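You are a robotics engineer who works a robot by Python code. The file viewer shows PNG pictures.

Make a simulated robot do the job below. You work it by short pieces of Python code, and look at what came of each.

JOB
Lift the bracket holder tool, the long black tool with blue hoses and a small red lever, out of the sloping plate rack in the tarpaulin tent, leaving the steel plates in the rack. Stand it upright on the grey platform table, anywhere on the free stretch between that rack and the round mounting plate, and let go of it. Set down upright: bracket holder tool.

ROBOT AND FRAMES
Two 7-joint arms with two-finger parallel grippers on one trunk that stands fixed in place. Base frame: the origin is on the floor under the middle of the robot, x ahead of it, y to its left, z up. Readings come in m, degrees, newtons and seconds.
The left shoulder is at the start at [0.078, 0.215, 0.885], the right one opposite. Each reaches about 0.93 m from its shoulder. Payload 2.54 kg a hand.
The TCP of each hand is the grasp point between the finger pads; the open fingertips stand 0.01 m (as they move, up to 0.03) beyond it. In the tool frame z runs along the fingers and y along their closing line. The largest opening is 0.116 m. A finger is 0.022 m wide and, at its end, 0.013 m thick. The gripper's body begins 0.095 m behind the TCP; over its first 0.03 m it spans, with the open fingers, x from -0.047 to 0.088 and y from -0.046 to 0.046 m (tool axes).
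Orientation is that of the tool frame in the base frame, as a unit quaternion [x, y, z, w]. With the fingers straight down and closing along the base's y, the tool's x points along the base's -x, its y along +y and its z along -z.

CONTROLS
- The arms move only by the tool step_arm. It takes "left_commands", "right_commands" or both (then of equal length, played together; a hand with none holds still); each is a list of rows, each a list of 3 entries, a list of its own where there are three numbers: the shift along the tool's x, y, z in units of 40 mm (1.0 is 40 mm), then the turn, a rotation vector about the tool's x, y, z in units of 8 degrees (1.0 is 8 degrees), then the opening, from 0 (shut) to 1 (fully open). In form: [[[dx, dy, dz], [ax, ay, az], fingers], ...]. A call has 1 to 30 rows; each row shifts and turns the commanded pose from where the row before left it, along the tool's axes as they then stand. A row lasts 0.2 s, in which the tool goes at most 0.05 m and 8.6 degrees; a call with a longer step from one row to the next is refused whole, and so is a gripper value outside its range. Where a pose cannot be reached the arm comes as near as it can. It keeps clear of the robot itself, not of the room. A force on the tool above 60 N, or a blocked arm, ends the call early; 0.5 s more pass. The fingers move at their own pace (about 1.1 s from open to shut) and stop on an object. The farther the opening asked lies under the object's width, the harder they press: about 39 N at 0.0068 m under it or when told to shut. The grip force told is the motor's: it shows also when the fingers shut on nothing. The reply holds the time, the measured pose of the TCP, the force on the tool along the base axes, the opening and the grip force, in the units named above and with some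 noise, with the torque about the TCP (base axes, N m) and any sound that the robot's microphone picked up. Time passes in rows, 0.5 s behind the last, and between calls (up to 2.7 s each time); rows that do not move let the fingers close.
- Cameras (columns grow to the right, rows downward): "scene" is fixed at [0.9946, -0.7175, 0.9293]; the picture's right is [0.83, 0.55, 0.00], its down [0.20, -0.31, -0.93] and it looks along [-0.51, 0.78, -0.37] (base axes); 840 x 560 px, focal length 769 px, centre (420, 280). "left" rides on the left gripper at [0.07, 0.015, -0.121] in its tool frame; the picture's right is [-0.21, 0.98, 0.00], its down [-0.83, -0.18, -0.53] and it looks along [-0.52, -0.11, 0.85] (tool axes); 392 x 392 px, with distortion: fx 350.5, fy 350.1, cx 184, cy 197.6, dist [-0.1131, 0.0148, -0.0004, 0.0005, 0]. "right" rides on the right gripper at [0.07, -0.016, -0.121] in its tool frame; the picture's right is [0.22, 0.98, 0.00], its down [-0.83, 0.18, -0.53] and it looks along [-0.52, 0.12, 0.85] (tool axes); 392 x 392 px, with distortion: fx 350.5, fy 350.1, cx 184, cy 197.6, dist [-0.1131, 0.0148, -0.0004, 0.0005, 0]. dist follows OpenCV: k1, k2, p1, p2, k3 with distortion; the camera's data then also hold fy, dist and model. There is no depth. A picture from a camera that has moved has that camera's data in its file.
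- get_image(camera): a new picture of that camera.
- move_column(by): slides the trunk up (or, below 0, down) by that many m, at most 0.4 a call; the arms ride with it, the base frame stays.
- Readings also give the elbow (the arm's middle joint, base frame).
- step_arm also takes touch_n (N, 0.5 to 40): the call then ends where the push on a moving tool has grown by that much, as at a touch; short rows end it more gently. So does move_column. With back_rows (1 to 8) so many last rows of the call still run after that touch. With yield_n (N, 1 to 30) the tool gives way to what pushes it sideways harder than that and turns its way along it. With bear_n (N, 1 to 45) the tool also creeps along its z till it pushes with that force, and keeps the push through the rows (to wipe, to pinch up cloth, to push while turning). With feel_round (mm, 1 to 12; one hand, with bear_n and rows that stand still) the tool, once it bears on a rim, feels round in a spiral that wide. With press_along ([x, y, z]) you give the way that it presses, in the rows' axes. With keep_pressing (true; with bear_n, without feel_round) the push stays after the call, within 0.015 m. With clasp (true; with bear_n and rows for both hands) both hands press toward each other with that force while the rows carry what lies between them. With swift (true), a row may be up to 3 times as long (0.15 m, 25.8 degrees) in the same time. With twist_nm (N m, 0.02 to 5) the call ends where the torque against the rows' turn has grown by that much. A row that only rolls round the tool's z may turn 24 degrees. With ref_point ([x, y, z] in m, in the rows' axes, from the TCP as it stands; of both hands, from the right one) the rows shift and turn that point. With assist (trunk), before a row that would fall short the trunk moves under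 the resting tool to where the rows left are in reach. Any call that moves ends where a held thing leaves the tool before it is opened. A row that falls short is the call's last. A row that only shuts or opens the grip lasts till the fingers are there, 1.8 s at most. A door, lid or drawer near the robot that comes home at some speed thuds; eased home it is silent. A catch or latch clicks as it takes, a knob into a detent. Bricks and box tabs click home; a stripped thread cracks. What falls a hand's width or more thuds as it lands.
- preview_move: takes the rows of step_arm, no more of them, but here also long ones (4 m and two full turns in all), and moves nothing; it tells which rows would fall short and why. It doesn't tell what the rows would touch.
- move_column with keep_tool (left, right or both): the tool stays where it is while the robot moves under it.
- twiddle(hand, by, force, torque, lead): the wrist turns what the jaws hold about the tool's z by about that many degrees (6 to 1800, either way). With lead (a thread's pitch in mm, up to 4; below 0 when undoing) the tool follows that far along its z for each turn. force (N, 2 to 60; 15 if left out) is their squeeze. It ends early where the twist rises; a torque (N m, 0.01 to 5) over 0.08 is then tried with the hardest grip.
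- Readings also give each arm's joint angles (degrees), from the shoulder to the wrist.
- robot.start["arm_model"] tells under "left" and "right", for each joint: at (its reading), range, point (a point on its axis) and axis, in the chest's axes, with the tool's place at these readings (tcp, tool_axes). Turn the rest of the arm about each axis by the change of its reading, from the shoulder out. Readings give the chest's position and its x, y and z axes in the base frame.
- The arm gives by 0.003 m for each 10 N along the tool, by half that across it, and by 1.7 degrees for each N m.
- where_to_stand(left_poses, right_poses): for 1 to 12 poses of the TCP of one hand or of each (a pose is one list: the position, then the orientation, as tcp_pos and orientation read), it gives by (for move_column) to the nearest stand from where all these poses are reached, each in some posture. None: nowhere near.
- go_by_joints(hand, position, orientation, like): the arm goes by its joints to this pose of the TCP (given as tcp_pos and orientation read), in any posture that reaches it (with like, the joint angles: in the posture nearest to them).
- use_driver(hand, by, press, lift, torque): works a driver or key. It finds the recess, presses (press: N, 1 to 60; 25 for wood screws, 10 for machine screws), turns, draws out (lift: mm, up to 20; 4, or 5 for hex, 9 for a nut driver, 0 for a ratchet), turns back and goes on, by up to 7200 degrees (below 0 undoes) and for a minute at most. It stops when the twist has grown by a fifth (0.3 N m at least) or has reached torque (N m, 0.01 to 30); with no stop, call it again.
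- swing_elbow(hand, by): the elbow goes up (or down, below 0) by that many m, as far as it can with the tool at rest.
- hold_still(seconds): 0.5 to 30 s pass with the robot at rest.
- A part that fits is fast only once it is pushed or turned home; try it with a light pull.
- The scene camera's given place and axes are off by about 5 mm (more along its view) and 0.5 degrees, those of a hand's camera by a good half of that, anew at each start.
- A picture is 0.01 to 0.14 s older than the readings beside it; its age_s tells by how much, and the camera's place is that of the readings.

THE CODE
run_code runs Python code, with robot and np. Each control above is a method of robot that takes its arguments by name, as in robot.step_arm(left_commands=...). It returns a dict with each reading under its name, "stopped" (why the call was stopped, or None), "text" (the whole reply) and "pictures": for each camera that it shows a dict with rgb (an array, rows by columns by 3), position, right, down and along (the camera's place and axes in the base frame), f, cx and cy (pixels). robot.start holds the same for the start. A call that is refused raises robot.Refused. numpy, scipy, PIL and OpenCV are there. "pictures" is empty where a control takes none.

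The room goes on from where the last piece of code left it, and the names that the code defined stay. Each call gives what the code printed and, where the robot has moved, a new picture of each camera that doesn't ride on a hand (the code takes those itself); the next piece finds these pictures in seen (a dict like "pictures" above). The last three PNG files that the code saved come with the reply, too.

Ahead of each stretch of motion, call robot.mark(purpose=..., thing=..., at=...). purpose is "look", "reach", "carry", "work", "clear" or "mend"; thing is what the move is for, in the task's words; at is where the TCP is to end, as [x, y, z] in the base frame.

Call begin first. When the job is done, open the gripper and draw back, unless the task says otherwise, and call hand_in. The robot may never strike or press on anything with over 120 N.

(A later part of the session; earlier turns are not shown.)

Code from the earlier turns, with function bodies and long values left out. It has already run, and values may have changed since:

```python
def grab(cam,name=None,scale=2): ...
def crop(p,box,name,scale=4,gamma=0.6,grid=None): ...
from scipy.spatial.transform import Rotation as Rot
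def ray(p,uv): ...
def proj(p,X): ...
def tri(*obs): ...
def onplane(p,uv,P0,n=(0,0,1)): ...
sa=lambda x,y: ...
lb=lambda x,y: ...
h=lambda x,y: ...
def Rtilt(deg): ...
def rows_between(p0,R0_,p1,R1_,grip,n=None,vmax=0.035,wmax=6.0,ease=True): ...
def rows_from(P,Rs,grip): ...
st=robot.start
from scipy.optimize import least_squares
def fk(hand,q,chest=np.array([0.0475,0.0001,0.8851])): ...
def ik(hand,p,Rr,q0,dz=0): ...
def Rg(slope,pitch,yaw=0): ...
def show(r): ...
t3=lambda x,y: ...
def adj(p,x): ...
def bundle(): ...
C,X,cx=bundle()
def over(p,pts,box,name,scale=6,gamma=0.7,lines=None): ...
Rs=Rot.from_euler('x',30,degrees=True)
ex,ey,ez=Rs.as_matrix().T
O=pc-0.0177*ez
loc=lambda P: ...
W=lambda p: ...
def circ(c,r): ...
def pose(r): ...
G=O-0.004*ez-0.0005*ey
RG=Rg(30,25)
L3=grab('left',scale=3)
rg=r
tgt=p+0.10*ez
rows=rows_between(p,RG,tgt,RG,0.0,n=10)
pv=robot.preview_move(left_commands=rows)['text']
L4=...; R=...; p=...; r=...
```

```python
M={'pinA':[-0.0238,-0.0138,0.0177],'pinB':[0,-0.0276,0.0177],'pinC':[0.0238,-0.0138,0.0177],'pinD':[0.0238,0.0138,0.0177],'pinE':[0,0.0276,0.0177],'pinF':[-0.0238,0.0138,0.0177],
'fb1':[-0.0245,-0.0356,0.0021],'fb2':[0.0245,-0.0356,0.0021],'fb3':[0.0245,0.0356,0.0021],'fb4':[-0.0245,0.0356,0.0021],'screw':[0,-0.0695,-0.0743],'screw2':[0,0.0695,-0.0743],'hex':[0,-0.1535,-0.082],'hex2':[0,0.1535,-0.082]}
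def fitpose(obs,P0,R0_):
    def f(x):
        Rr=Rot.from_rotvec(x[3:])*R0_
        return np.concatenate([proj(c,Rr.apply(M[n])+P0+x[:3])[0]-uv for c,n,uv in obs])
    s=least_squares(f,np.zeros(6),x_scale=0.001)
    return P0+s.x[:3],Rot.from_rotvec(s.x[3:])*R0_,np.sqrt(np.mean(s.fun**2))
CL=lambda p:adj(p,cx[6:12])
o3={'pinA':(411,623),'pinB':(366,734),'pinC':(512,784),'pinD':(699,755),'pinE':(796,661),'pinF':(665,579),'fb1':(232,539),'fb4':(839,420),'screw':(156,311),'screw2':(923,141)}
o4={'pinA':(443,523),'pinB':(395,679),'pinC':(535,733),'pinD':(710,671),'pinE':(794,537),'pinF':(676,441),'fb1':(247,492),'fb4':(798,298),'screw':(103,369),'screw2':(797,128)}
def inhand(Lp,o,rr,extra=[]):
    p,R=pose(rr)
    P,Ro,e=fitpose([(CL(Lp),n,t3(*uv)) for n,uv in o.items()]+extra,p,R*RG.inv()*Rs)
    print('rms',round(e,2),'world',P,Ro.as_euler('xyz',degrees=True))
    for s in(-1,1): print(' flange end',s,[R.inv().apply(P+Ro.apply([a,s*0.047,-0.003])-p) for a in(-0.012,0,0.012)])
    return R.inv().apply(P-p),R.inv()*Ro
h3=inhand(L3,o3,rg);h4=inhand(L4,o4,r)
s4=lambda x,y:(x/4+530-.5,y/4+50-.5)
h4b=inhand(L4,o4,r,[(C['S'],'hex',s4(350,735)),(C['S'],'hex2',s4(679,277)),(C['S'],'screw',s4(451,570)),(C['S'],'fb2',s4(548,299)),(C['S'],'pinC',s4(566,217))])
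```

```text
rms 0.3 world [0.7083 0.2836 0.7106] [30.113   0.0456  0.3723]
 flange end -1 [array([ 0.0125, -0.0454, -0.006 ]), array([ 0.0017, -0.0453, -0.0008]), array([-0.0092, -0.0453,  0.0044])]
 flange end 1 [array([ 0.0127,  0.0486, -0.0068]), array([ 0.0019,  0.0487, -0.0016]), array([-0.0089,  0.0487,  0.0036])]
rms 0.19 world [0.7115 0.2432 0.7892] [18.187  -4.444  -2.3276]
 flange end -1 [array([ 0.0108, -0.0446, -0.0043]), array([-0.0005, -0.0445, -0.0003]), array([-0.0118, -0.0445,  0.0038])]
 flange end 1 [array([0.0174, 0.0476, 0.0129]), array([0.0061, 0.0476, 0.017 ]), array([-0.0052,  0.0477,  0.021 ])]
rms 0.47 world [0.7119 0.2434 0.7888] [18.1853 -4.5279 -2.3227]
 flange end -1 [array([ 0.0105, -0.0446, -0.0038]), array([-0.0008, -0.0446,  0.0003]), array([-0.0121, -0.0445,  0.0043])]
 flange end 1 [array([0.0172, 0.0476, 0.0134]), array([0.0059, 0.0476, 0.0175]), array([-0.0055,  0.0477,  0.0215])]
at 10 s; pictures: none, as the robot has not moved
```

```python
from scipy import ndimage as ndi
def pins_of(Lp):
    a=np.asarray(Lp['rgb']).astype(float)
    y=(a[...,0]+a[...,1])/2-a[...,2]
    lab,n=ndi.label(y>28);out=[]
    for i in range(1,n+1):
        m=lab==i
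        if 20<m.sum()<400:
            yy,xx=np.nonzero(m);out.append((xx.mean(),yy.mean()))
    return np.array(out)
def match(Lp,o,tol=12):
    c=pins_of(Lp);res={}
    for n,uv in o.items():
        if n.startswith('pin') and len(c):
            d=np.linalg.norm(c-t3(*uv),axis=1)
            if d.min()<tol: res[n]=tuple((c[d.argmin()]+.5)*3)
    return res
def putback_rows(rr,hh):
    p,R=pose(rr);Pn=p+R.apply(hh[0]);Rn=R*hh[1]
    piv=np.array([0,0.087,-0.15]);a0=Pn+Rn.apply(piv);a1=W(piv)+0.003*ez
    tilt=(Rs.inv()*Rn).as_rotvec()[0];Rm=Rs*Rot.from_rotvec([tilt,0,0])
    Ps=[];Rr=[]
    def add(a,Ro):
        Rh=Ro*hh[1].inv();Ps.append(a-Ro.apply(piv)-Rh.apply(hh[0]));Rr.append(Rh)
    for t in np.linspace(0,1,8):
        s=3*t*t-2*t**3;add(a0+(a1-a0)*s,Rn*Rot.from_rotvec((Rn.inv()*Rm).as_rotvec()*s))
    for s in (0.25,0.55,0.85,1): add(a1-0.005*ez*s,Rs*Rot.from_rotvec([tilt*(1-s),0,0]))
    return rows_from(Ps,Rr,0.0),Ps[-1]
m4=match(L4,o4)
ri=robot.get_image(camera='left');L5=ri['pictures']['left'];m5=match(L5,o4,25)
dm=np.array([np.array(m5[n])-m4[n] for n in m5 if n in m4])/3
print(dm,{k:v for k,v in ri.items() if k not in('pictures',)})
if len(dm)>=4 and np.linalg.norm(np.median(dm,0))>1.5:
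    h5=inhand(L5,m5,r)
    rows,end=putback_rows(r,h5)
    robot.mark(purpose='mend',thing='bracket holder tool',at=[float(x) for x in end])
    r=robot.step_arm(left_commands=rows);show(r)
    L6=grab('left',scale=3)
crop(L5,(0,0,392,392),'b',3,0.8)
S5=robot.get_image(camera='scene')['pictures']['scene']
crop(S5,(530,50,810,350),'a',4,0.55,20)
```

```text
[[ 0.092   0.1723]
 [ 0.0343  0.0083]
 [-0.0568 -0.0598]
 [ 0.0228  0.0149]
 [ 0.01   -0.1478]
 [-0.1964  0.0895]] {'stopped': None, 'text': 'taken', 'taken': ''}
at 10 s; pictures: b.png, a.png
```

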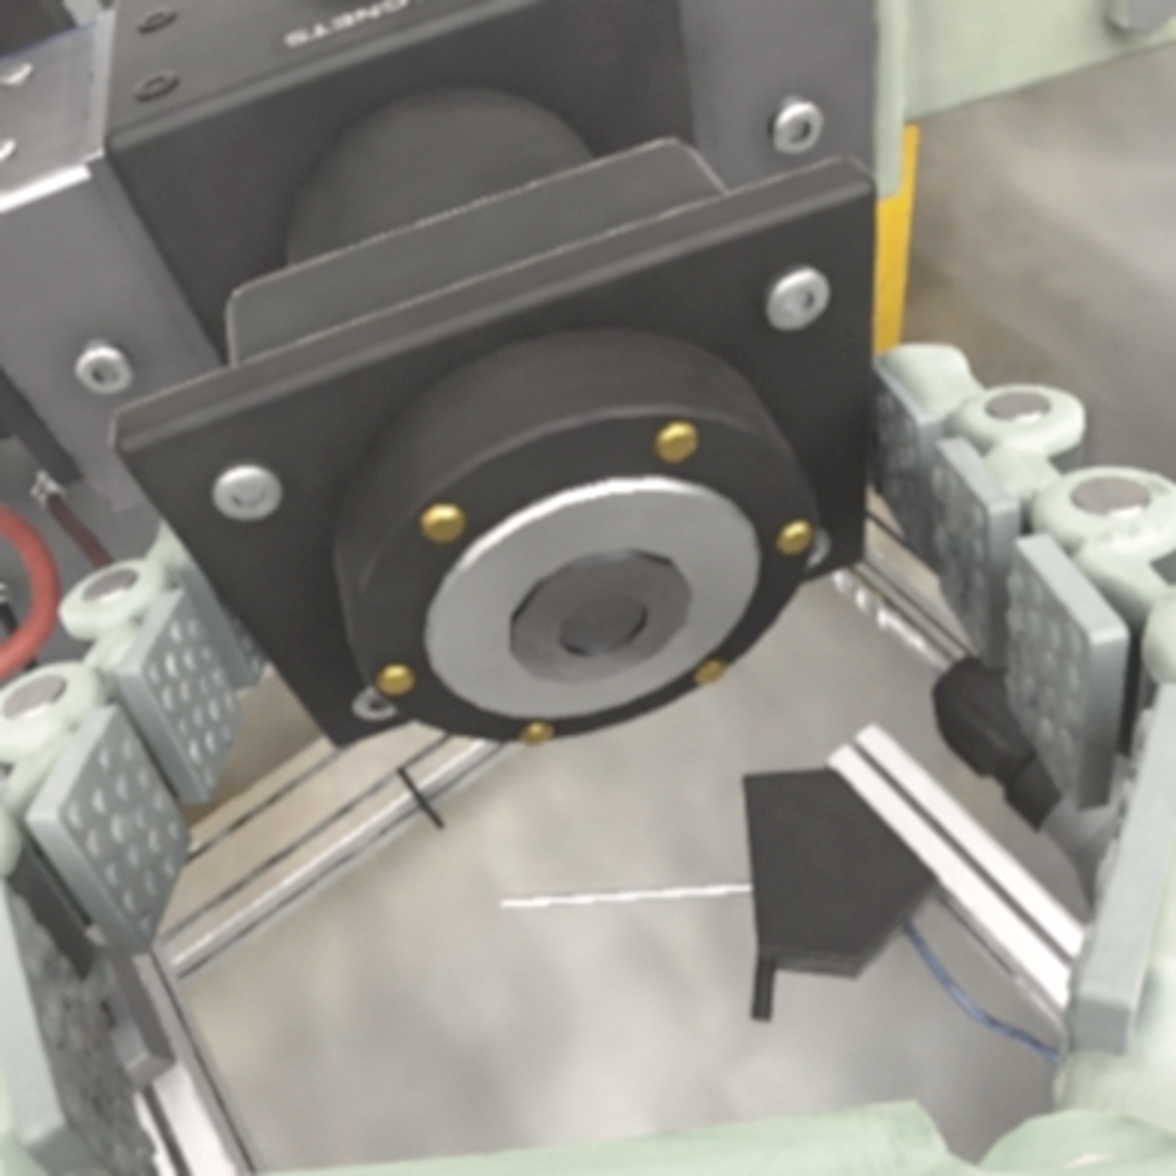

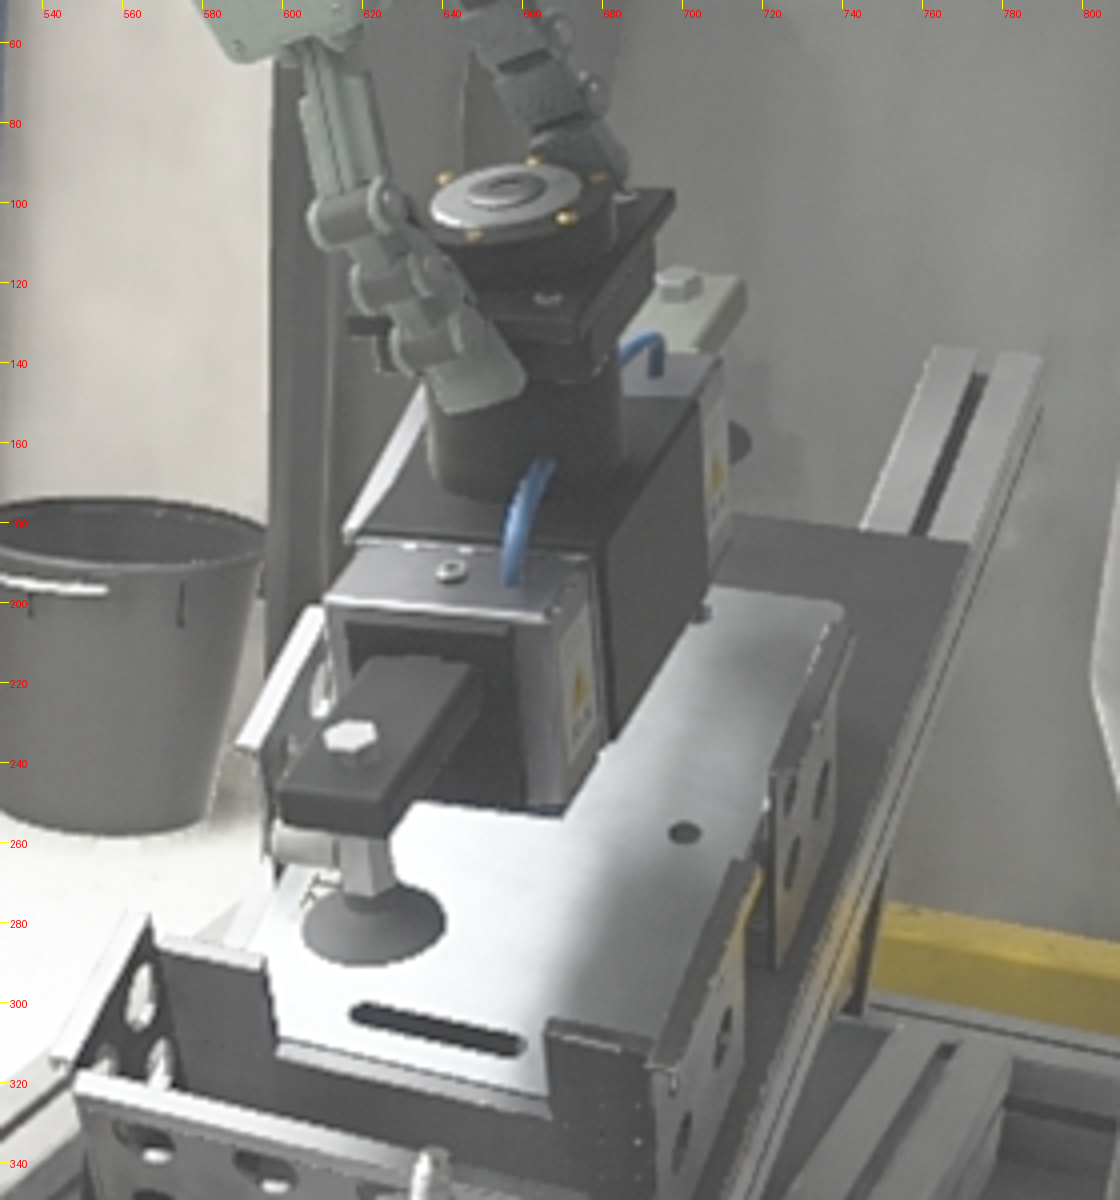

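```python
r=robot.hold_still(seconds=0.6);show(r)
L5=robot.get_image(camera='left')['pictures']['left'];m5=match(L5,o4,25)
print(np.array([np.array(m5[n])-m4[n] for n in m5 if n in m4])/3)
p,R=pose(r)
for uv,y in [((875,360),0.047),((870,478),0.047),((919,425),0.047),((936,440),0.047),((272,668),-0.0455),((247,690),-0.0455)]:
    P=onplane(CL(L5),t3(*uv),p+R.apply([0,y,0]),R.apply([0,1,0]));print(uv,R.inv().apply(P-p))
crop(L5,(250,80,380,230),'b',8,0.6)
```

```text
stopped None
time 10.1
left_tcp_pos [0.7105, 0.2389, 0.7927]
left_orientation [0.055, 0.945, 0.248, 0.207]
left_wrist_force [0.4, 0.1, -28.6]
left_wrist_torque [-0.86, 0.15, -0.01]
left_grip_width 0.0931
left_grip_force 37.8
left_joint angles [106.5, 31.2, -99.5, 81.9, -113.8, 94.9, -138.9]
chest position [0.05, 0.0013, 0.8853]
* left_mean force [-0.02, 0.12, -28.49]
* right_mean force [0.09, -0.24, 0.06]
[[-0.1488  0.0212]
 [ 0.0707 -0.0124]
 [ 0.0191 -0.0442]
 [-0.0584  0.0257]
 [ 0.033  -0.0819]
 [-0.2474  0.0669]]
(875, 360) [0.0158 0.047  0.0043]
(870, 478) [-0.0051  0.047   0.0114]
(919, 425) [ 0.0146  0.047  -0.0143]
(936, 440) [ 0.0155  0.047  -0.0205]
(272, 668) [-0.0136 -0.0455  0.0035]
(247, 690) [-0.0098 -0.0455 -0.0068]
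at 10 s; pictures: scene, b.png
```

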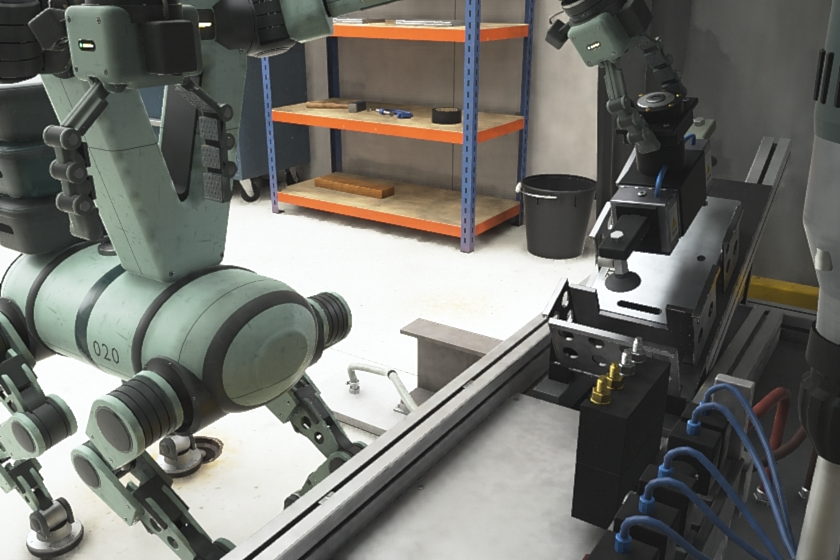

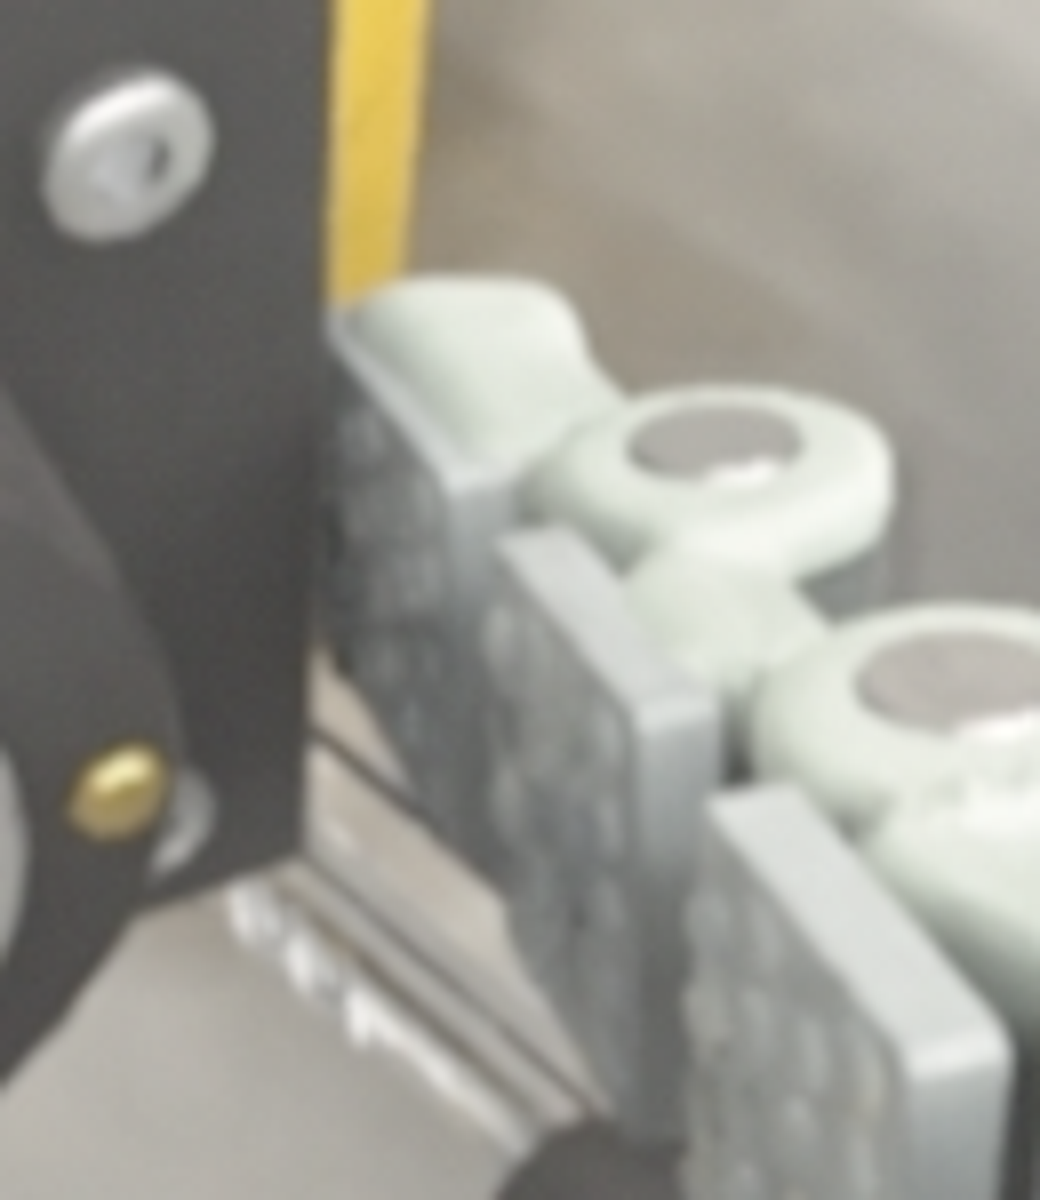

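```python
p,R=pose(r);hh=h4b
Pn=p+R.apply(hh[0]);Rn=R*hh[1]
ln=lambda P:Rn.inv().apply(P-Pn)
def onl(cam,uv,axis,val):
    n=np.eye(3)[axis];return ln(onplane(cam,uv,Pn+Rn.apply(n*val),Rn.apply(n)))
print('block low edge L',onl(CL(L4),t3(232,290),0,-0.034),onl(CL(L4),t3(675,139),0,-0.034))
print('block low S',onl(C['S'],s4(588,380),0,0.034),onl(C['S'],s4(655,285),0,0.034))
print('neck',onl(C['S'],s4(427,450),1,0),onl(C['S'],s4(622,430),1,0), 'neck foot',onl(CL(L4),t3(440,90),2,-0.076),onl(CL(L4),t3(300,200),2,-0.076),onl(CL(L4),t3(560,125),2,-0.076))
print('body top edge',onl(CL(L4),t3(110,145),0,-0.035),onl(C['S'],s4(607,540),0,0.035),'body bottom',onl(C['S'],s4(611,742),0,0.035),onl(C['S'],s4(563,818),0,0.034),onl(C['S'],s4(415,802),1,-0.087))
print('cup',onl(C['S'],s4(302,928),1,-0.1535),onl(C['S'],s4(446,920),1,-0.1535))
print('hose',onl(C['S'],s4(546,462),0,0.018),onl(C['S'],s4(512,530),0,0.018),onl(C['S'],s4(510,583),0,0.018))
for xx in(-0.04,-0.05):print('lever',loc(onplane(C['S'],(622,221),O+xx*ex,ex)),loc(onplane(C['S'],(633,201),O+xx*ex,ex)))
print('pivot',onl(CL(L4),t3(345,3),0,-0.035))
print('COM offset from torque', -0.9/-28.5, 0.16/28.5)
print('hand axes in object frame\n',hh[1].inv().as_matrix(),'tcp',hh[1].inv().apply(-hh[0]))
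for q in [(0.088,0.03,-0.105),(0.088,0,-0.105),(0.07,0.015,-0.121),(0.047,-0.046,-0.095)]: print(q,hh[1].inv().apply(np.array(q)-hh[0]))
def lefthand(P,Ro): 
    Rh=Ro*hh[1].inv();return P-Rh.apply(hh[0]),Rh
qr0=np.array(r['right_joint angles']);ql0=np.array(r['left_joint angles'])
I=Rot.identity()
for P in [(0.70,0.20,0.79),(0.69,0.14,0.78),(0.68,-0.1,0.72),(0.68,-0.1,0.57),(0.68,-0.14,0.57)]:
    P=np.array(P);q,e1,e2=ik('left',*lefthand(P,I),ql0);print(P,'L',q.round(0),round(e1,1),round(e2,1))
    for pit,yaw in[(76,0),(76,8)]:
      for qq in (qr0,np.array([50,20,-40,100,-60,40,-100.]),np.array([50,20,-40,100,0,-40,100.])):
        q,e1,e2=ik('right',P+[-0.012,0,-0.048],Rg(0,pit,yaw),qq);print('    R',pit,yaw,q.round(0),round(e1,1),round(e2,1),fk('right',q)[2][3])
```

```text
block low edge L [-0.034  -0.0315 -0.0256] [-0.034   0.0308 -0.025 ]
block low S [ 0.034  -0.0312 -0.027 ] [ 0.034   0.0328 -0.0266]
neck [-0.0319  0.     -0.0706] [ 0.0322 -0.     -0.0603] neck foot [-0.0274  0.0062 -0.076 ] [-0.0169 -0.0232 -0.076 ] [-0.0142  0.0251 -0.076 ]
body top edge [-0.035  -0.05   -0.0829] [ 0.035  -0.0276 -0.0839] body bottom [ 0.035  -0.037  -0.1527] [ 0.034  -0.0804 -0.1536] [-0.011  -0.087  -0.1493]
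cup [-0.0225 -0.1535 -0.154 ] [ 0.0242 -0.1535 -0.1432]
hose [ 0.018  -0.0282 -0.0572] [ 0.018  -0.0602 -0.0633] [ 0.018  -0.0655 -0.0788]
lever [-0.04   -0.0416 -0.065 ] [-0.04    0.0021 -0.0677]
lever [-0.05   -0.0199 -0.0881] [-0.05    0.0251 -0.0908]
pivot [-0.035  -0.0039 -0.1081]
COM offset from torque 0.031578947368421054 0.005614035087719299
hand axes in object frame
 [[-0.9418  0.0049  0.3362]
 [ 0.0705  0.9805  0.1832]
 [-0.3288  0.1962 -0.9238]] tcp [-0.0006 -0.0033  0.0057]
(0.088, 0.03, -0.105) [-0.1186  0.0131  0.0797]
(0.088, 0, -0.105) [-0.1188 -0.0163  0.0738]
(0.07, 0.015, -0.121) [-0.1071 -0.0058  0.0974]
(0.047, -0.046, -0.095) [-0.077  -0.0625  0.069 ]
[0.7  0.2  0.79] L [ 104.   32.  -91.   78. -101.   92. -138.] 0.0 0.0
    R 76 0 [  90.  -11. -105.   75. -163.   83.  -77.] 0.0 0.0 [ 0.417  -0.1274  0.8825]
    R 76 0 [  90.  -11. -105.   75. -163.   83.  -77.] 0.0 0.0 [ 0.417  -0.1274  0.8825]
    R 76 0 [ 61. -12. -71.  75. -19. -82.  73.] 0.0 0.0 [ 0.3754 -0.1217  0.7254]
    R 76 8 [  94.   -7. -108.   81. -163.   75.  -75.] 0.0 0.0 [ 0.4224 -0.1541  0.9014]
    R 76 8 [  94.   -7. -108.   81. -163.   75.  -75.] 0.0 0.0 [ 0.4224 -0.1541  0.9014]
    R 76 8 [ 61.  -7. -71.  81. -14. -76.  70.] 0.0 0.0 [ 0.3811 -0.1533  0.7209]
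[0.69 0.14 0.78] L [ 103.   26.  -91.   79. -102.   93. -131.] 0.0 0.0
    R 76 0 [  93.   -2. -109.   88. -163.   85.  -72.] 0.0 0.0 [ 0.4263 -0.182   0.8977]
    R 76 0 [  93.   -2. -109.   88. -163.   85.  -72.] 0.0 0.0 [ 0.4263 -0.182   0.8977]
    R 76 0 [ 57.  -2. -71.  88. -18. -84.  71.] 0.0 0.0 [ 0.3752 -0.1811  0.7031]
    R 76 8 [  98.    1. -115.   93. -163.   76.  -68.] 0.0 0.0 [ 0.4252 -0.2016  0.9278]
    R 76 8 [  98.    1. -115.   93. -163.   76.  -68.] 0.0 0.0 [ 0.4252 -0.2016  0.9278]
    R 76 8 [ 58.   3. -71.  93. -14. -77.  69.] 0.0 0.0 [ 0.3768 -0.2125  0.7025]
[ 0.68 -0.1   0.72] L [  97.   -9.  -91.   52. -106.   92. -122.] 0.0 0.0
    R 76 0 [ 115.   13. -146.  113. -163.   74.  -39.] 4.2 4.5 [ 0.3969 -0.2819  1.0132]
    R 76 0 [ 115.   13. -146.  113. -163.   74.  -39.] 4.2 4.5 [ 0.3969 -0.2819  1.0132]
    R 76 0 [ 42.  34. -61. 114. -16. -70.  71.] 0.0 0.0 [ 0.2856 -0.398   0.6704]
    R 76 8 [  16.   15.  -16.  114. -163.   49. -171.] 9.7 12.0 [ 0.1876 -0.3029  0.5641]
    R 76 8 [  16.   15.  -16.  114. -163.   49. -171.] 9.7 12.0 [ 0.1876 -0.3029  0.5641]
    R 76 8 [ 43.  40. -61. 115. -11. -59.  70.] 0.0 0.0 [ 0.2749 -0.4254  0.686 ]
[ 0.68 -0.1   0.57] L [  84.  -10.  -97.   50. -113.   81. -118.] 0.0 0.0
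    R 76 0 [   7.   14.  -17.   97. -163.   25. -171.] 14.5 19.7 [ 0.1366 -0.2941  0.5487]
    R 76 0 [   7.   14.  -17.   97. -163.   25. -171.] 14.5 19.7 [ 0.1366 -0.2941  0.5487]
    R 76 0 [ 30.  30. -63.  97. -36. -56.  85.] 0.0 0.0 [ 0.2405 -0.3734  0.6182]
    R 76 8 [   8.   17.  -20.   97. -163.   24. -171.] 9.8 13.2 [ 0.1425 -0.3107  0.5542]
    R 76 8 [   8.   17.  -20.   97. -163.   24. -171.] 9.8 13.2 [ 0.1425 -0.3107  0.5542]
    R 76 8 [ 29.  34. -62.  98. -34. -46.  84.] 0.0 0.0 [ 0.2318 -0.3953  0.6271]
[ 0.68 -0.14  0.57] L [  83.  -19.  -97.   38. -113.   80. -122.] 0.0 0.0
    R 76 0 [   5.   16.  -15.   98. -163.   24. -171.] 12.4 16.7 [ 0.1273 -0.3069  0.5505]
    R 76 0 [   5.   16.  -15.   98. -163.   24. -171.] 12.4 16.7 [ 0.1273 -0.3069  0.5505]
    R 76 0 [ 28.  35. -61.  99. -35. -53.  86.] 0.0 0.0 [ 0.2256 -0.4003  0.627 ]
    R 76 8 [   6.   19.  -18.   98. -163.   23. -171.] 7.7 10.3 [ 0.1322 -0.3241  0.5565]
    R 76 8 [   6.   19.  -18.   98. -163.   23. -171.] 7.7 10.3 [ 0.1322 -0.3241  0.5565]
    R 76 8 [ 27.  39. -59.  99. -34. -42.  85.] 0.0 0.0 [ 0.2162 -0.4199  0.6368]
at 10 s; pictures: none, as the robot has not moved
```

```python
def ont(cam,uv,axis,val,p,R):
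    n=np.eye(3)[axis];return R.inv().apply(onplane(cam,uv,p+R.apply(n*val),R.apply(n))-p)
print('tip outer',ont(C['S'],s4(445,413),1,-0.056,p,R),ont(C['S'],s4(526,385),1,-0.050,p,R))
for uv in[(1150,425),(1018,408),(1110,497),(0,642),(112,585),(35,695)]: print('knuckle',uv,ont(CL(L5),t3(*uv),0,0.0135,p,R))
pr0=np.array(st['right_tcp_pos']);Rr0=Rot.from_quat(st['right_orientation'])
for uv,y in[((322,143),-0.028),((322,38),-0.028),((388,138),0.028),((388,40),0.028),((290,138),-0.028),((222,180),-0.045),((140,150),-0.045),((50,52),-0.028),((90,97),-0.028),((95,15),-0.028)]: print('R grip',uv,ont(C['S'],h(*uv),1,y,pr0,Rr0))
PH=np.array([0.69,0.17,0.78])
RR=Rg(0,76,4);GR=PH+[-0.010,0,-0.052];preR=GR-0.11*RR.apply([0,0,1])
qf=np.array([55,0,-70,90,-18,-80,70.])
qpre,e1,e2=ik('right',preR,RR,qf);print(preR,qpre.round(0),e1,e2,fk('right',qpre)[2][3])
for t in np.linspace(0,1,11):
    a,b,c=fk('right',qr0+(qpre-qr0)*t);print(round(t,1),a,b[:,2],c[5])
pl,Rl=lefthand(PH,I)
ql,_,_=ik('left',pl,Rl,ql0);print('left',pl,fk('left',ql)[2][3:6])
rows=rows_between(p,R,pl,Rl,0.0,n=9)
print(robot.preview_move(left_commands=rows)['text'])
PP=np.array([0.68,-0.10,0.571])
f=lambda a,b:[float(x) for x in np.r_[a,b.as_quat()]]
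Ps=[PH,np.array([0.68,-0.08,0.72]),PP]
print(robot.where_to_stand(left_poses=[f(*lefthand(P,I)) for P in Ps],right_poses=[f(P+[-0.01,0,-0.052],RR) for P in Ps])['text'])
for P in Ps: print(robot.where_to_stand(left_poses=[f(*lefthand(P,I))])['text'],robot.where_to_stand(right_poses=[f(P+[-0.01,0,-0.052],RR)])['text'])
```

```text
tip outer [ 0.0089 -0.056   0.0213] [-0.0161 -0.05    0.0227]
knuckle (1150, 425) [ 0.0135  0.0702 -0.0223]
knuckle (1018, 408) [ 0.0135  0.0593 -0.0124]
knuckle (1110, 497) [ 0.0135  0.0597 -0.0353]
knuckle (0, 642) [ 0.0135 -0.0657 -0.0216]
knuckle (112, 585) [ 0.0135 -0.0537 -0.0124]
knuckle (35, 695) [ 0.0135 -0.0546 -0.0351]
R grip (322, 143) [-0.063  -0.028  -0.1075]
R grip (322, 38) [-0.0694 -0.028  -0.1419]
R grip (388, 138) [-0.0312  0.028  -0.1029]
R grip (388, 40) [-0.0369  0.028  -0.1387]
R grip (290, 138) [-0.0461 -0.028  -0.1083]
R grip (222, 180) [-0.0284 -0.045  -0.0945]
R grip (140, 150) [ 0.0177 -0.045  -0.1021]
R grip (50, 52) [ 0.094  -0.028  -0.1334]
R grip (90, 97) [ 0.0719 -0.028  -0.1174]
R grip (95, 15) [ 0.0595 -0.028  -0.1475]
[0.5735 0.1626 0.7546] [ 53.  -4. -74. 104. -22. -97.  67.] 4.92664306436299e-05 1.1960288298085479e-05 [ 0.3601 -0.1685  0.6829]
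0.0 [ 0.4857 -0.3345  0.7717] [ 0.0015  0.0012 -1.    ] [ 0.4854 -0.3348  1.0067]
0.1 [ 0.5262 -0.2037  0.7566] [ 0.0865  0.3541 -0.9312] [ 0.5058 -0.2869  0.9754]
0.2 [ 0.5413 -0.0772  0.7731] [ 0.0989  0.6778 -0.7285] [ 0.5181 -0.2365  0.9443]
0.3 [0.5443 0.0271 0.8146] [ 0.0947  0.9004 -0.4247] [ 0.522  -0.1845  0.9144]
0.4 [0.5489 0.1002 0.8667] [ 0.1327  0.9875 -0.0849] [ 0.5176 -0.1318  0.8866]
0.5 [0.5636 0.1428 0.9115] [0.248  0.9456 0.2107] [ 0.5053 -0.0794  0.862 ]
0.6 [0.5881 0.1621 0.9332] [0.437  0.8101 0.3909] [ 0.4854 -0.0283  0.8414]
0.7 [0.6137 0.1681 0.9229] [0.6594 0.6268 0.415 ] [0.4587 0.0208 0.8255]
0.8 [0.6269 0.1686 0.8818] [0.8551 0.4332 0.2848] [0.4259 0.0668 0.8149]
0.9 [0.6155 0.1671 0.8202] [0.968  0.2472 0.0428] [0.388  0.109  0.8101]
1.0 [0.5735 0.1626 0.7546] [ 0.9679  0.0677 -0.2419] [0.3461 0.1466 0.8115]
left [0.6894 0.1667 0.7857] [array([0.3824, 0.3725, 0.9569]), array([0.4655, 0.3016, 0.9741]), array([0.6104, 0.1237, 1.0028])]
every row is in reach
by: 0.0
by: 0.0 by: 0.0
by: 0.0 by: 0.0
by: 0.0 by: 0.0
at 10 s; pictures: scene
```

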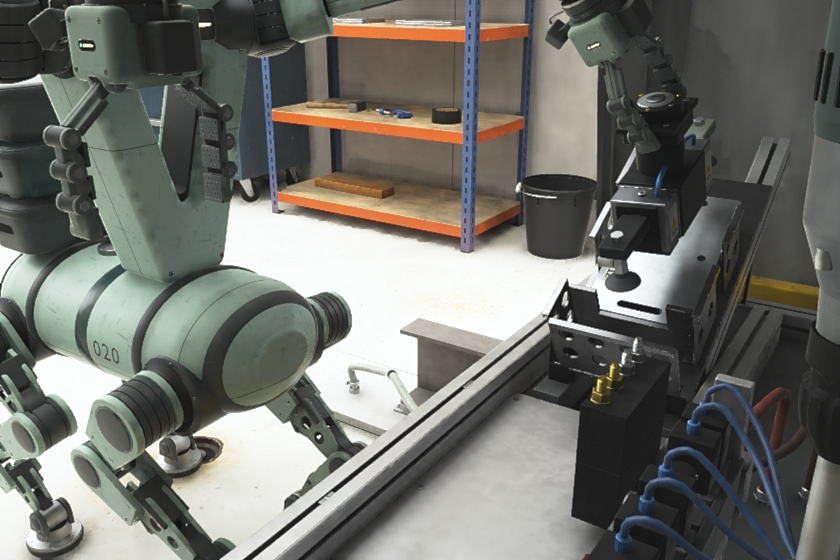

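```python
robot.mark(purpose='carry',thing='bracket holder tool',at=[float(x) for x in pl])
r=robot.step_arm(left_commands=rows);show(r)
L6=robot.get_image(camera='left')['pictures']['left'];m6=match(L6,o4,25)
print(np.array([np.array(m6[n])-m4[n] for n in m6 if n in m4])/3)
crop(L6,(0,0,392,392),'b',2,0.8)
RR=Rg(0,73,0)
for goal in ([0.56,-0.15,0.765],[0.56,-0.10,0.765],[0.57,-0.05,0.765]):
    qg,e1,e2=ik('right',np.array(goal),RR,np.array([45,30,-62,120,-16,-85,70.]));print(goal,qg.round(0),e1,e2,fk('right',qg)[2][3])
    for t in np.linspace(0,1,11):
        a,b,c=fk('right',qr0+(qg-qr0)*t);print('  ',round(t,1),a,c[5])
```

```text
stopped None
time 13.3
left_tcp_pos [0.6894, 0.1679, 0.7854]
left_orientation [0.021, 0.98, 0.104, 0.17]
left_wrist_force [-0.6, 0.0, -29.1]
left_wrist_torque [-0.06, 0.03, 0.03]
left_grip_width 0.0931
left_grip_force 38.1
left_joint angles [103.4, 29.8, -91.3, 80.8, -102.2, 93.3, -133.0]
chest position [0.0499, 0.001, 0.8853]
* left joints allow a turn about the tool's z of [40.0, -310.0]
[[-0.8433 -4.0465]
 [-0.7108 -2.5996]
 [-0.5057 -0.2157]
 [ 0.4607 -0.4205]
 [-0.39   -2.2278]
 [-1.3081 -4.3096]]
[0.56, -0.15, 0.765] [ 44.  47. -54. 141.  -0. -87.  66.] 7.552960734631066e-05 4.146987988619834e-05 [ 0.2609 -0.4606  0.7151]
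   0.0 [ 0.4857 -0.3345  0.7717] [ 0.4854 -0.3348  1.0067]
   0.1 [ 0.5029 -0.2285  0.7625] [ 0.4821 -0.3085  0.9824]
   0.2 [ 0.5018 -0.1295  0.7835] [ 0.4754 -0.2836  0.9589]
   0.3 [ 0.4942 -0.0534  0.8288] [ 0.4656 -0.2603  0.9366]
   0.4 [ 0.4926 -0.0091  0.885 ] [ 0.4528 -0.2386  0.9157]
   0.5 [0.505  0.003  0.9349] [ 0.4376 -0.2188  0.8966]
   0.6 [ 0.5313 -0.0109  0.9617] [ 0.4201 -0.2009  0.8795]
   0.7 [ 0.5632 -0.0411  0.9547] [ 0.4007 -0.185   0.8646]
   0.8 [ 0.5869 -0.0779  0.9126] [ 0.3799 -0.1712  0.852 ]
   0.9 [ 0.5887 -0.1148  0.8439] [ 0.358  -0.1596  0.8417]
   1.0 [ 0.56  -0.15   0.765] [ 0.3353 -0.1501  0.8337]
[0.56, -0.1, 0.765] [ 47.  36. -58. 138.  -6. -94.  64.] 5.1098350940307235e-05 2.5848000751205115e-05 [ 0.2975 -0.4072  0.6913]
   0.0 [ 0.4857 -0.3345  0.7717] [ 0.4854 -0.3348  1.0067]
   0.1 [ 0.5075 -0.2203  0.762 ] [ 0.4853 -0.302   0.9812]
   0.2 [ 0.5079 -0.1133  0.7841] [ 0.4807 -0.2708  0.9565]
   0.3 [ 0.4996 -0.0309  0.8319] [ 0.4721 -0.2412  0.9331]
   0.4 [0.4967 0.0175 0.8909] [ 0.4598 -0.2137  0.9115]
   0.5 [0.5083 0.032  0.9427] [ 0.4442 -0.1883  0.892 ]
   0.6 [0.5346 0.0202 0.9696] [ 0.4259 -0.1654  0.875 ]
   0.7 [ 0.5668 -0.0069  0.961 ] [ 0.4053 -0.1449  0.8605]
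   0.8 [ 0.5902 -0.0391  0.9161] [ 0.383  -0.1272  0.8488]
   0.9 [ 0.5907 -0.0704  0.845 ] [ 0.3595 -0.1122  0.8399]
   1.0 [ 0.56  -0.1    0.765] [ 0.3353 -0.1001  0.8337]
[0.57, -0.05, 0.765] [ 49.  26. -61. 132. -10. -98.  63.] 4.3795067037179576e-05 2.4747376107934387e-05 [ 0.3262 -0.3538  0.6808]
   0.0 [ 0.4857 -0.3345  0.7717] [ 0.4854 -0.3348  1.0067]
   0.1 [ 0.5121 -0.2148  0.7618] [ 0.4892 -0.2977  0.9805]
   0.2 [ 0.5154 -0.1021  0.7847] [ 0.4879 -0.2616  0.9551]
   0.3 [ 0.5087 -0.0148  0.8337] [ 0.4817 -0.227   0.931 ]
   0.4 [0.5069 0.0376 0.8939] [ 0.4711 -0.1942  0.9089]
   0.5 [0.5194 0.0556 0.9463] [ 0.4566 -0.1635  0.8891]
   0.6 [0.5466 0.0475 0.973 ] [ 0.4387 -0.1352  0.8719]
   0.7 [0.5793 0.025  0.9632] [ 0.418  -0.1095  0.8577]
   0.8 [ 0.6026 -0.0015  0.9169] [ 0.3951 -0.0867  0.8466]
   0.9 [ 0.6021 -0.0266  0.8448] [ 0.3707 -0.0668  0.8386]
   1.0 [ 0.57  -0.05   0.765] [ 0.3453 -0.0501  0.8337]
at 13 s; pictures: scene, b.png
```

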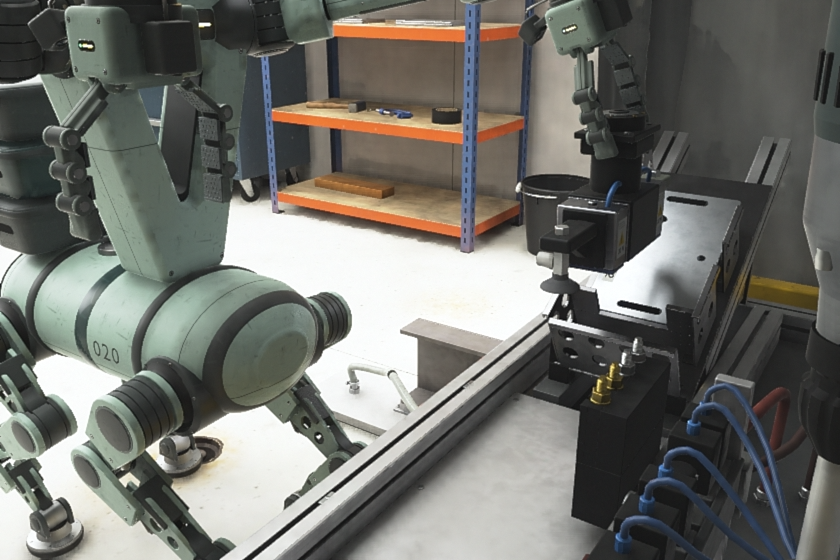

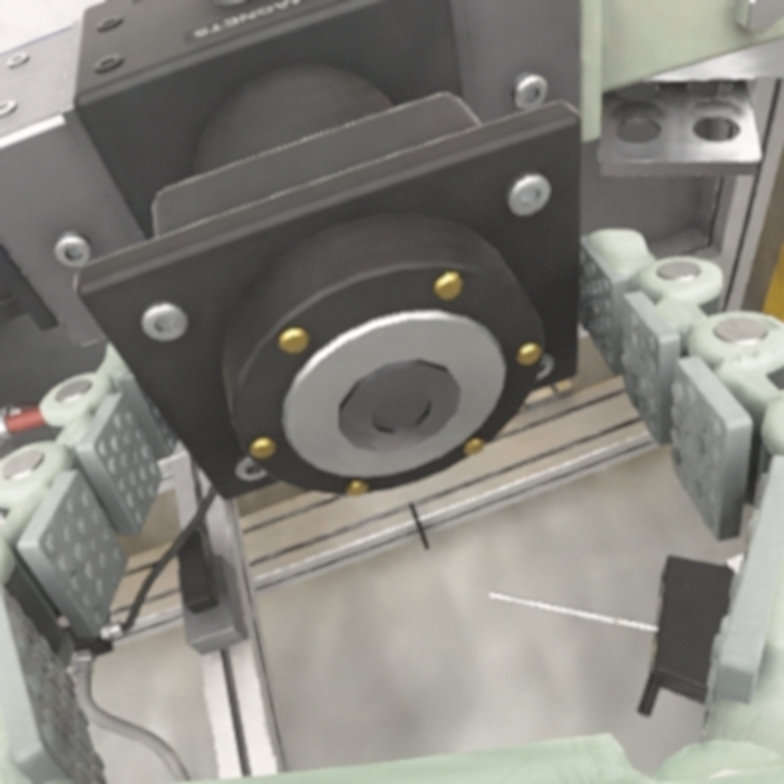

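```python
def showR(r):
    for k in ('right_tcp_pos','right_orientation','right_wrist_force','right_wrist_torque','right_grip_width','right_grip_force','right_joint angles','right_elbow'): print(k,r.get(k))
def poseR(r): return np.array(r['right_tcp_pos']),Rot.from_quat(r['right_orientation'])
o6={k:tuple(np.array(v)*1.5) for k,v in {'fb1':(164,322),'fb4':(529,193),'screw':(72,249),'screw2':(530,91)}.items()};o6.update(m6)
h6=inhand(L6,o6,r)
p,R=pose(r);Pn=p+R.apply(h6[0]);Rn=R*h6[1]
neck=Pn+Rn.apply([0,0,-0.056]);GR=neck-0.015*RR.apply([0,0,1]);print(neck,GR)
goal=np.array([0.57,-0.15,0.765])
qg,e1,e2=ik('right',goal,RR,np.array([45,30,-62,120,-16,-85,70.]))
robot.mark(purpose='reach',thing='bracket holder tool',at=[float(x) for x in GR])
try:
    r=robot.go_by_joints(hand='right',position=[float(x) for x in goal],orientation=[float(x) for x in RR.as_quat()],like=[float(x) for x in qg]);show(r);showR(r)
    L7=robot.get_image(camera='left')['pictures']['left'];m7=match(L7,o4,25)
    print(np.array([np.array(m7[n])-m6[n] for n in m7 if n in m6])/3)
    R1=grab('right',scale=2)
except robot.Refused as e: print('refused',e)
```

```text
rms 0.37 world [0.6892 0.1696 0.7778] [ 0.7297 -1.6045 -0.3702]
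 flange end -1 [array([ 0.012 , -0.0467, -0.0025]), array([ 0.0006, -0.0466,  0.0012]), array([-0.0108, -0.0466,  0.005 ])]
 flange end 1 [array([0.0183, 0.0455, 0.0151]), array([0.0069, 0.0455, 0.0188]), array([-0.0045,  0.0456,  0.0225])]
[0.6907 0.1703 0.7219] [0.6764 0.1703 0.7262]
stopped None
time 19.4
left_tcp_pos [0.6891, 0.1676, 0.7858]
left_orientation [0.019, 0.98, 0.102, 0.171]
left_wrist_force [-0.4, 1.0, -28.7]
left_wrist_torque [-0.05, 0.04, -0.01]
left_grip_width 0.0931
left_grip_force 37.9
left_joint angles [103.4, 30.0, -91.2, 81.0, -102.2, 93.2, -132.8]
chest position [0.0499, 0.001, 0.8851]
right_tcp_pos [0.5697, -0.1488, 0.7659]
right_orientation [-0.001, 0.805, -0.003, 0.594]
right_wrist_force [0.9, -0.5, 0.7]
right_wrist_torque [-0.03, 0.0, -0.02]
right_grip_width 0.1163
right_grip_force 0.0
right_joint angles [66.1, 53.2, -75.9, 139.2, 4.5, -86.0, 81.0]
right_elbow [0.2873, -0.483, 0.7981]
[[-0.001  -0.7033]
 [-0.1671 -0.4873]
 [ 0.1047 -0.254 ]
 [-0.003  -0.4995]
 [-0.0626 -0.2816]
 [-0.4125 -0.4851]]
{'position': array([ 0.4337, -0.1665,  0.7341]), 'right': array([-0.0625,  0.9756, -0.2107]), 'down': array([-0.2667,  0.1871,  0.9454]), 'along': array([0.9617, 0.1153, 0.2486]), 'f': 350.5, 'cx': 184.0, 'cy': 197.6, 'fy': 350.1, 'dist': array([-0.1131,  0.0148, -0.0004,  0.0005,  0.    ]), 'model': 'radial', 'age_s': 0.105}
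at 19 s; pictures: scene, right.png
```

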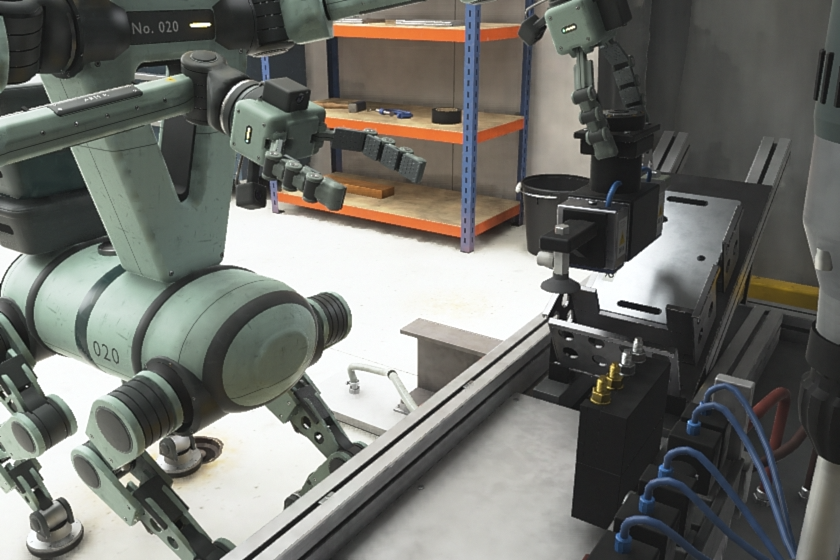

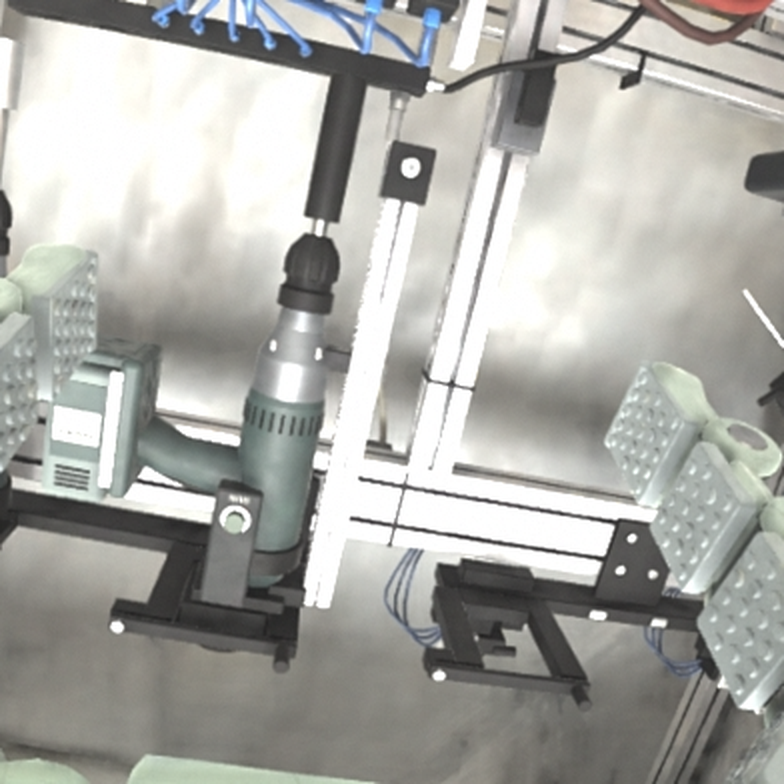

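```python
pr,Rr=poseR(r);p,R=pose(r)
ar=RR.apply([0,0,1]);preR=GR-0.07*ar
OPEN=0.78
Z=lambda g_:[[0,0,0],[0,0,0],g_]
d1=np.array([0.68,-0.08,0.71])-Pn;d2=np.array([0.68,-0.10,0.571])-Pn
Rrows=rows_from([pr,preR,GR,GR+d1,GR+d2],[Rr,RR,RR,RR,RR],[OPEN,OPEN,0.52,0.52])
Lrows=[Z(0.8),Z(0.8)]+rows_from([p,p+d1,p+d2],[R,R,R],0.8)
pv=robot.preview_move(left_commands=Lrows,right_commands=Rrows)['text'];print(pv)
if 'every row' in pv:
    rows=rows_between(pr,Rr,preR,RR,OPEN,n=11)
    r=robot.step_arm(right_commands=rows);show(r);showR(r)
    L7=robot.get_image(camera='left')['pictures']['left'];m7=match(L7,o4,25)
    print(np.array([np.array(m7[n])-m6[n] for n in m7 if n in m6])/3)
    R2=grab('right',scale=3)
```

```text
every row is in reach
stopped None
time 21.9
left_tcp_pos [0.6891, 0.1676, 0.7857]
left_orientation [0.019, 0.98, 0.102, 0.171]
left_wrist_force [0.3, -0.3, -29.2]
left_wrist_torque [-0.06, 0.06, 0.0]
left_grip_width 0.0931
left_grip_force 38.2
left_joint angles [103.4, 29.9, -91.2, 81.0, -102.2, 93.2, -132.8]
chest position [0.0499, 0.001, 0.8851]
* right joints allow a turn about the tool's z of [130.0, -240.0]
right_tcp_pos [0.6082, 0.1692, 0.7493]
right_orientation [0.002, 0.804, 0.002, 0.594]
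right_wrist_force [0.5, -0.3, -0.1]
right_wrist_torque [0.0, -0.04, 0.0]
right_grip_width 0.0899
right_grip_force 0.0
right_joint angles [69.9, -4.5, -83.3, 95.5, -3.7, -99.5, 83.1]
right_elbow [0.4057, -0.1686, 0.7669]
[[ 0.0798 -0.7902]
 [-0.1671 -0.3173]
 [ 0.0629  0.0322]
 [ 0.1388 -0.3539]
 [-0.1337 -0.2974]
 [-0.5225 -0.5547]]
{'position': array([0.471 , 0.1537, 0.7159]), 'right': array([-0.0625,  0.978 , -0.1989]), 'down': array([-0.2688,  0.1754,  0.9471]), 'along': array([0.9612, 0.1126, 0.2519]), 'f': 350.5, 'cx': 184.0, 'cy': 197.6, 'fy': 350.1, 'dist': array([-0.1131,  0.0148, -0.0004,  0.0005,  0.    ]), 'model': 'radial', 'age_s': 0.084}
at 22 s; pictures: scene, right.png
```

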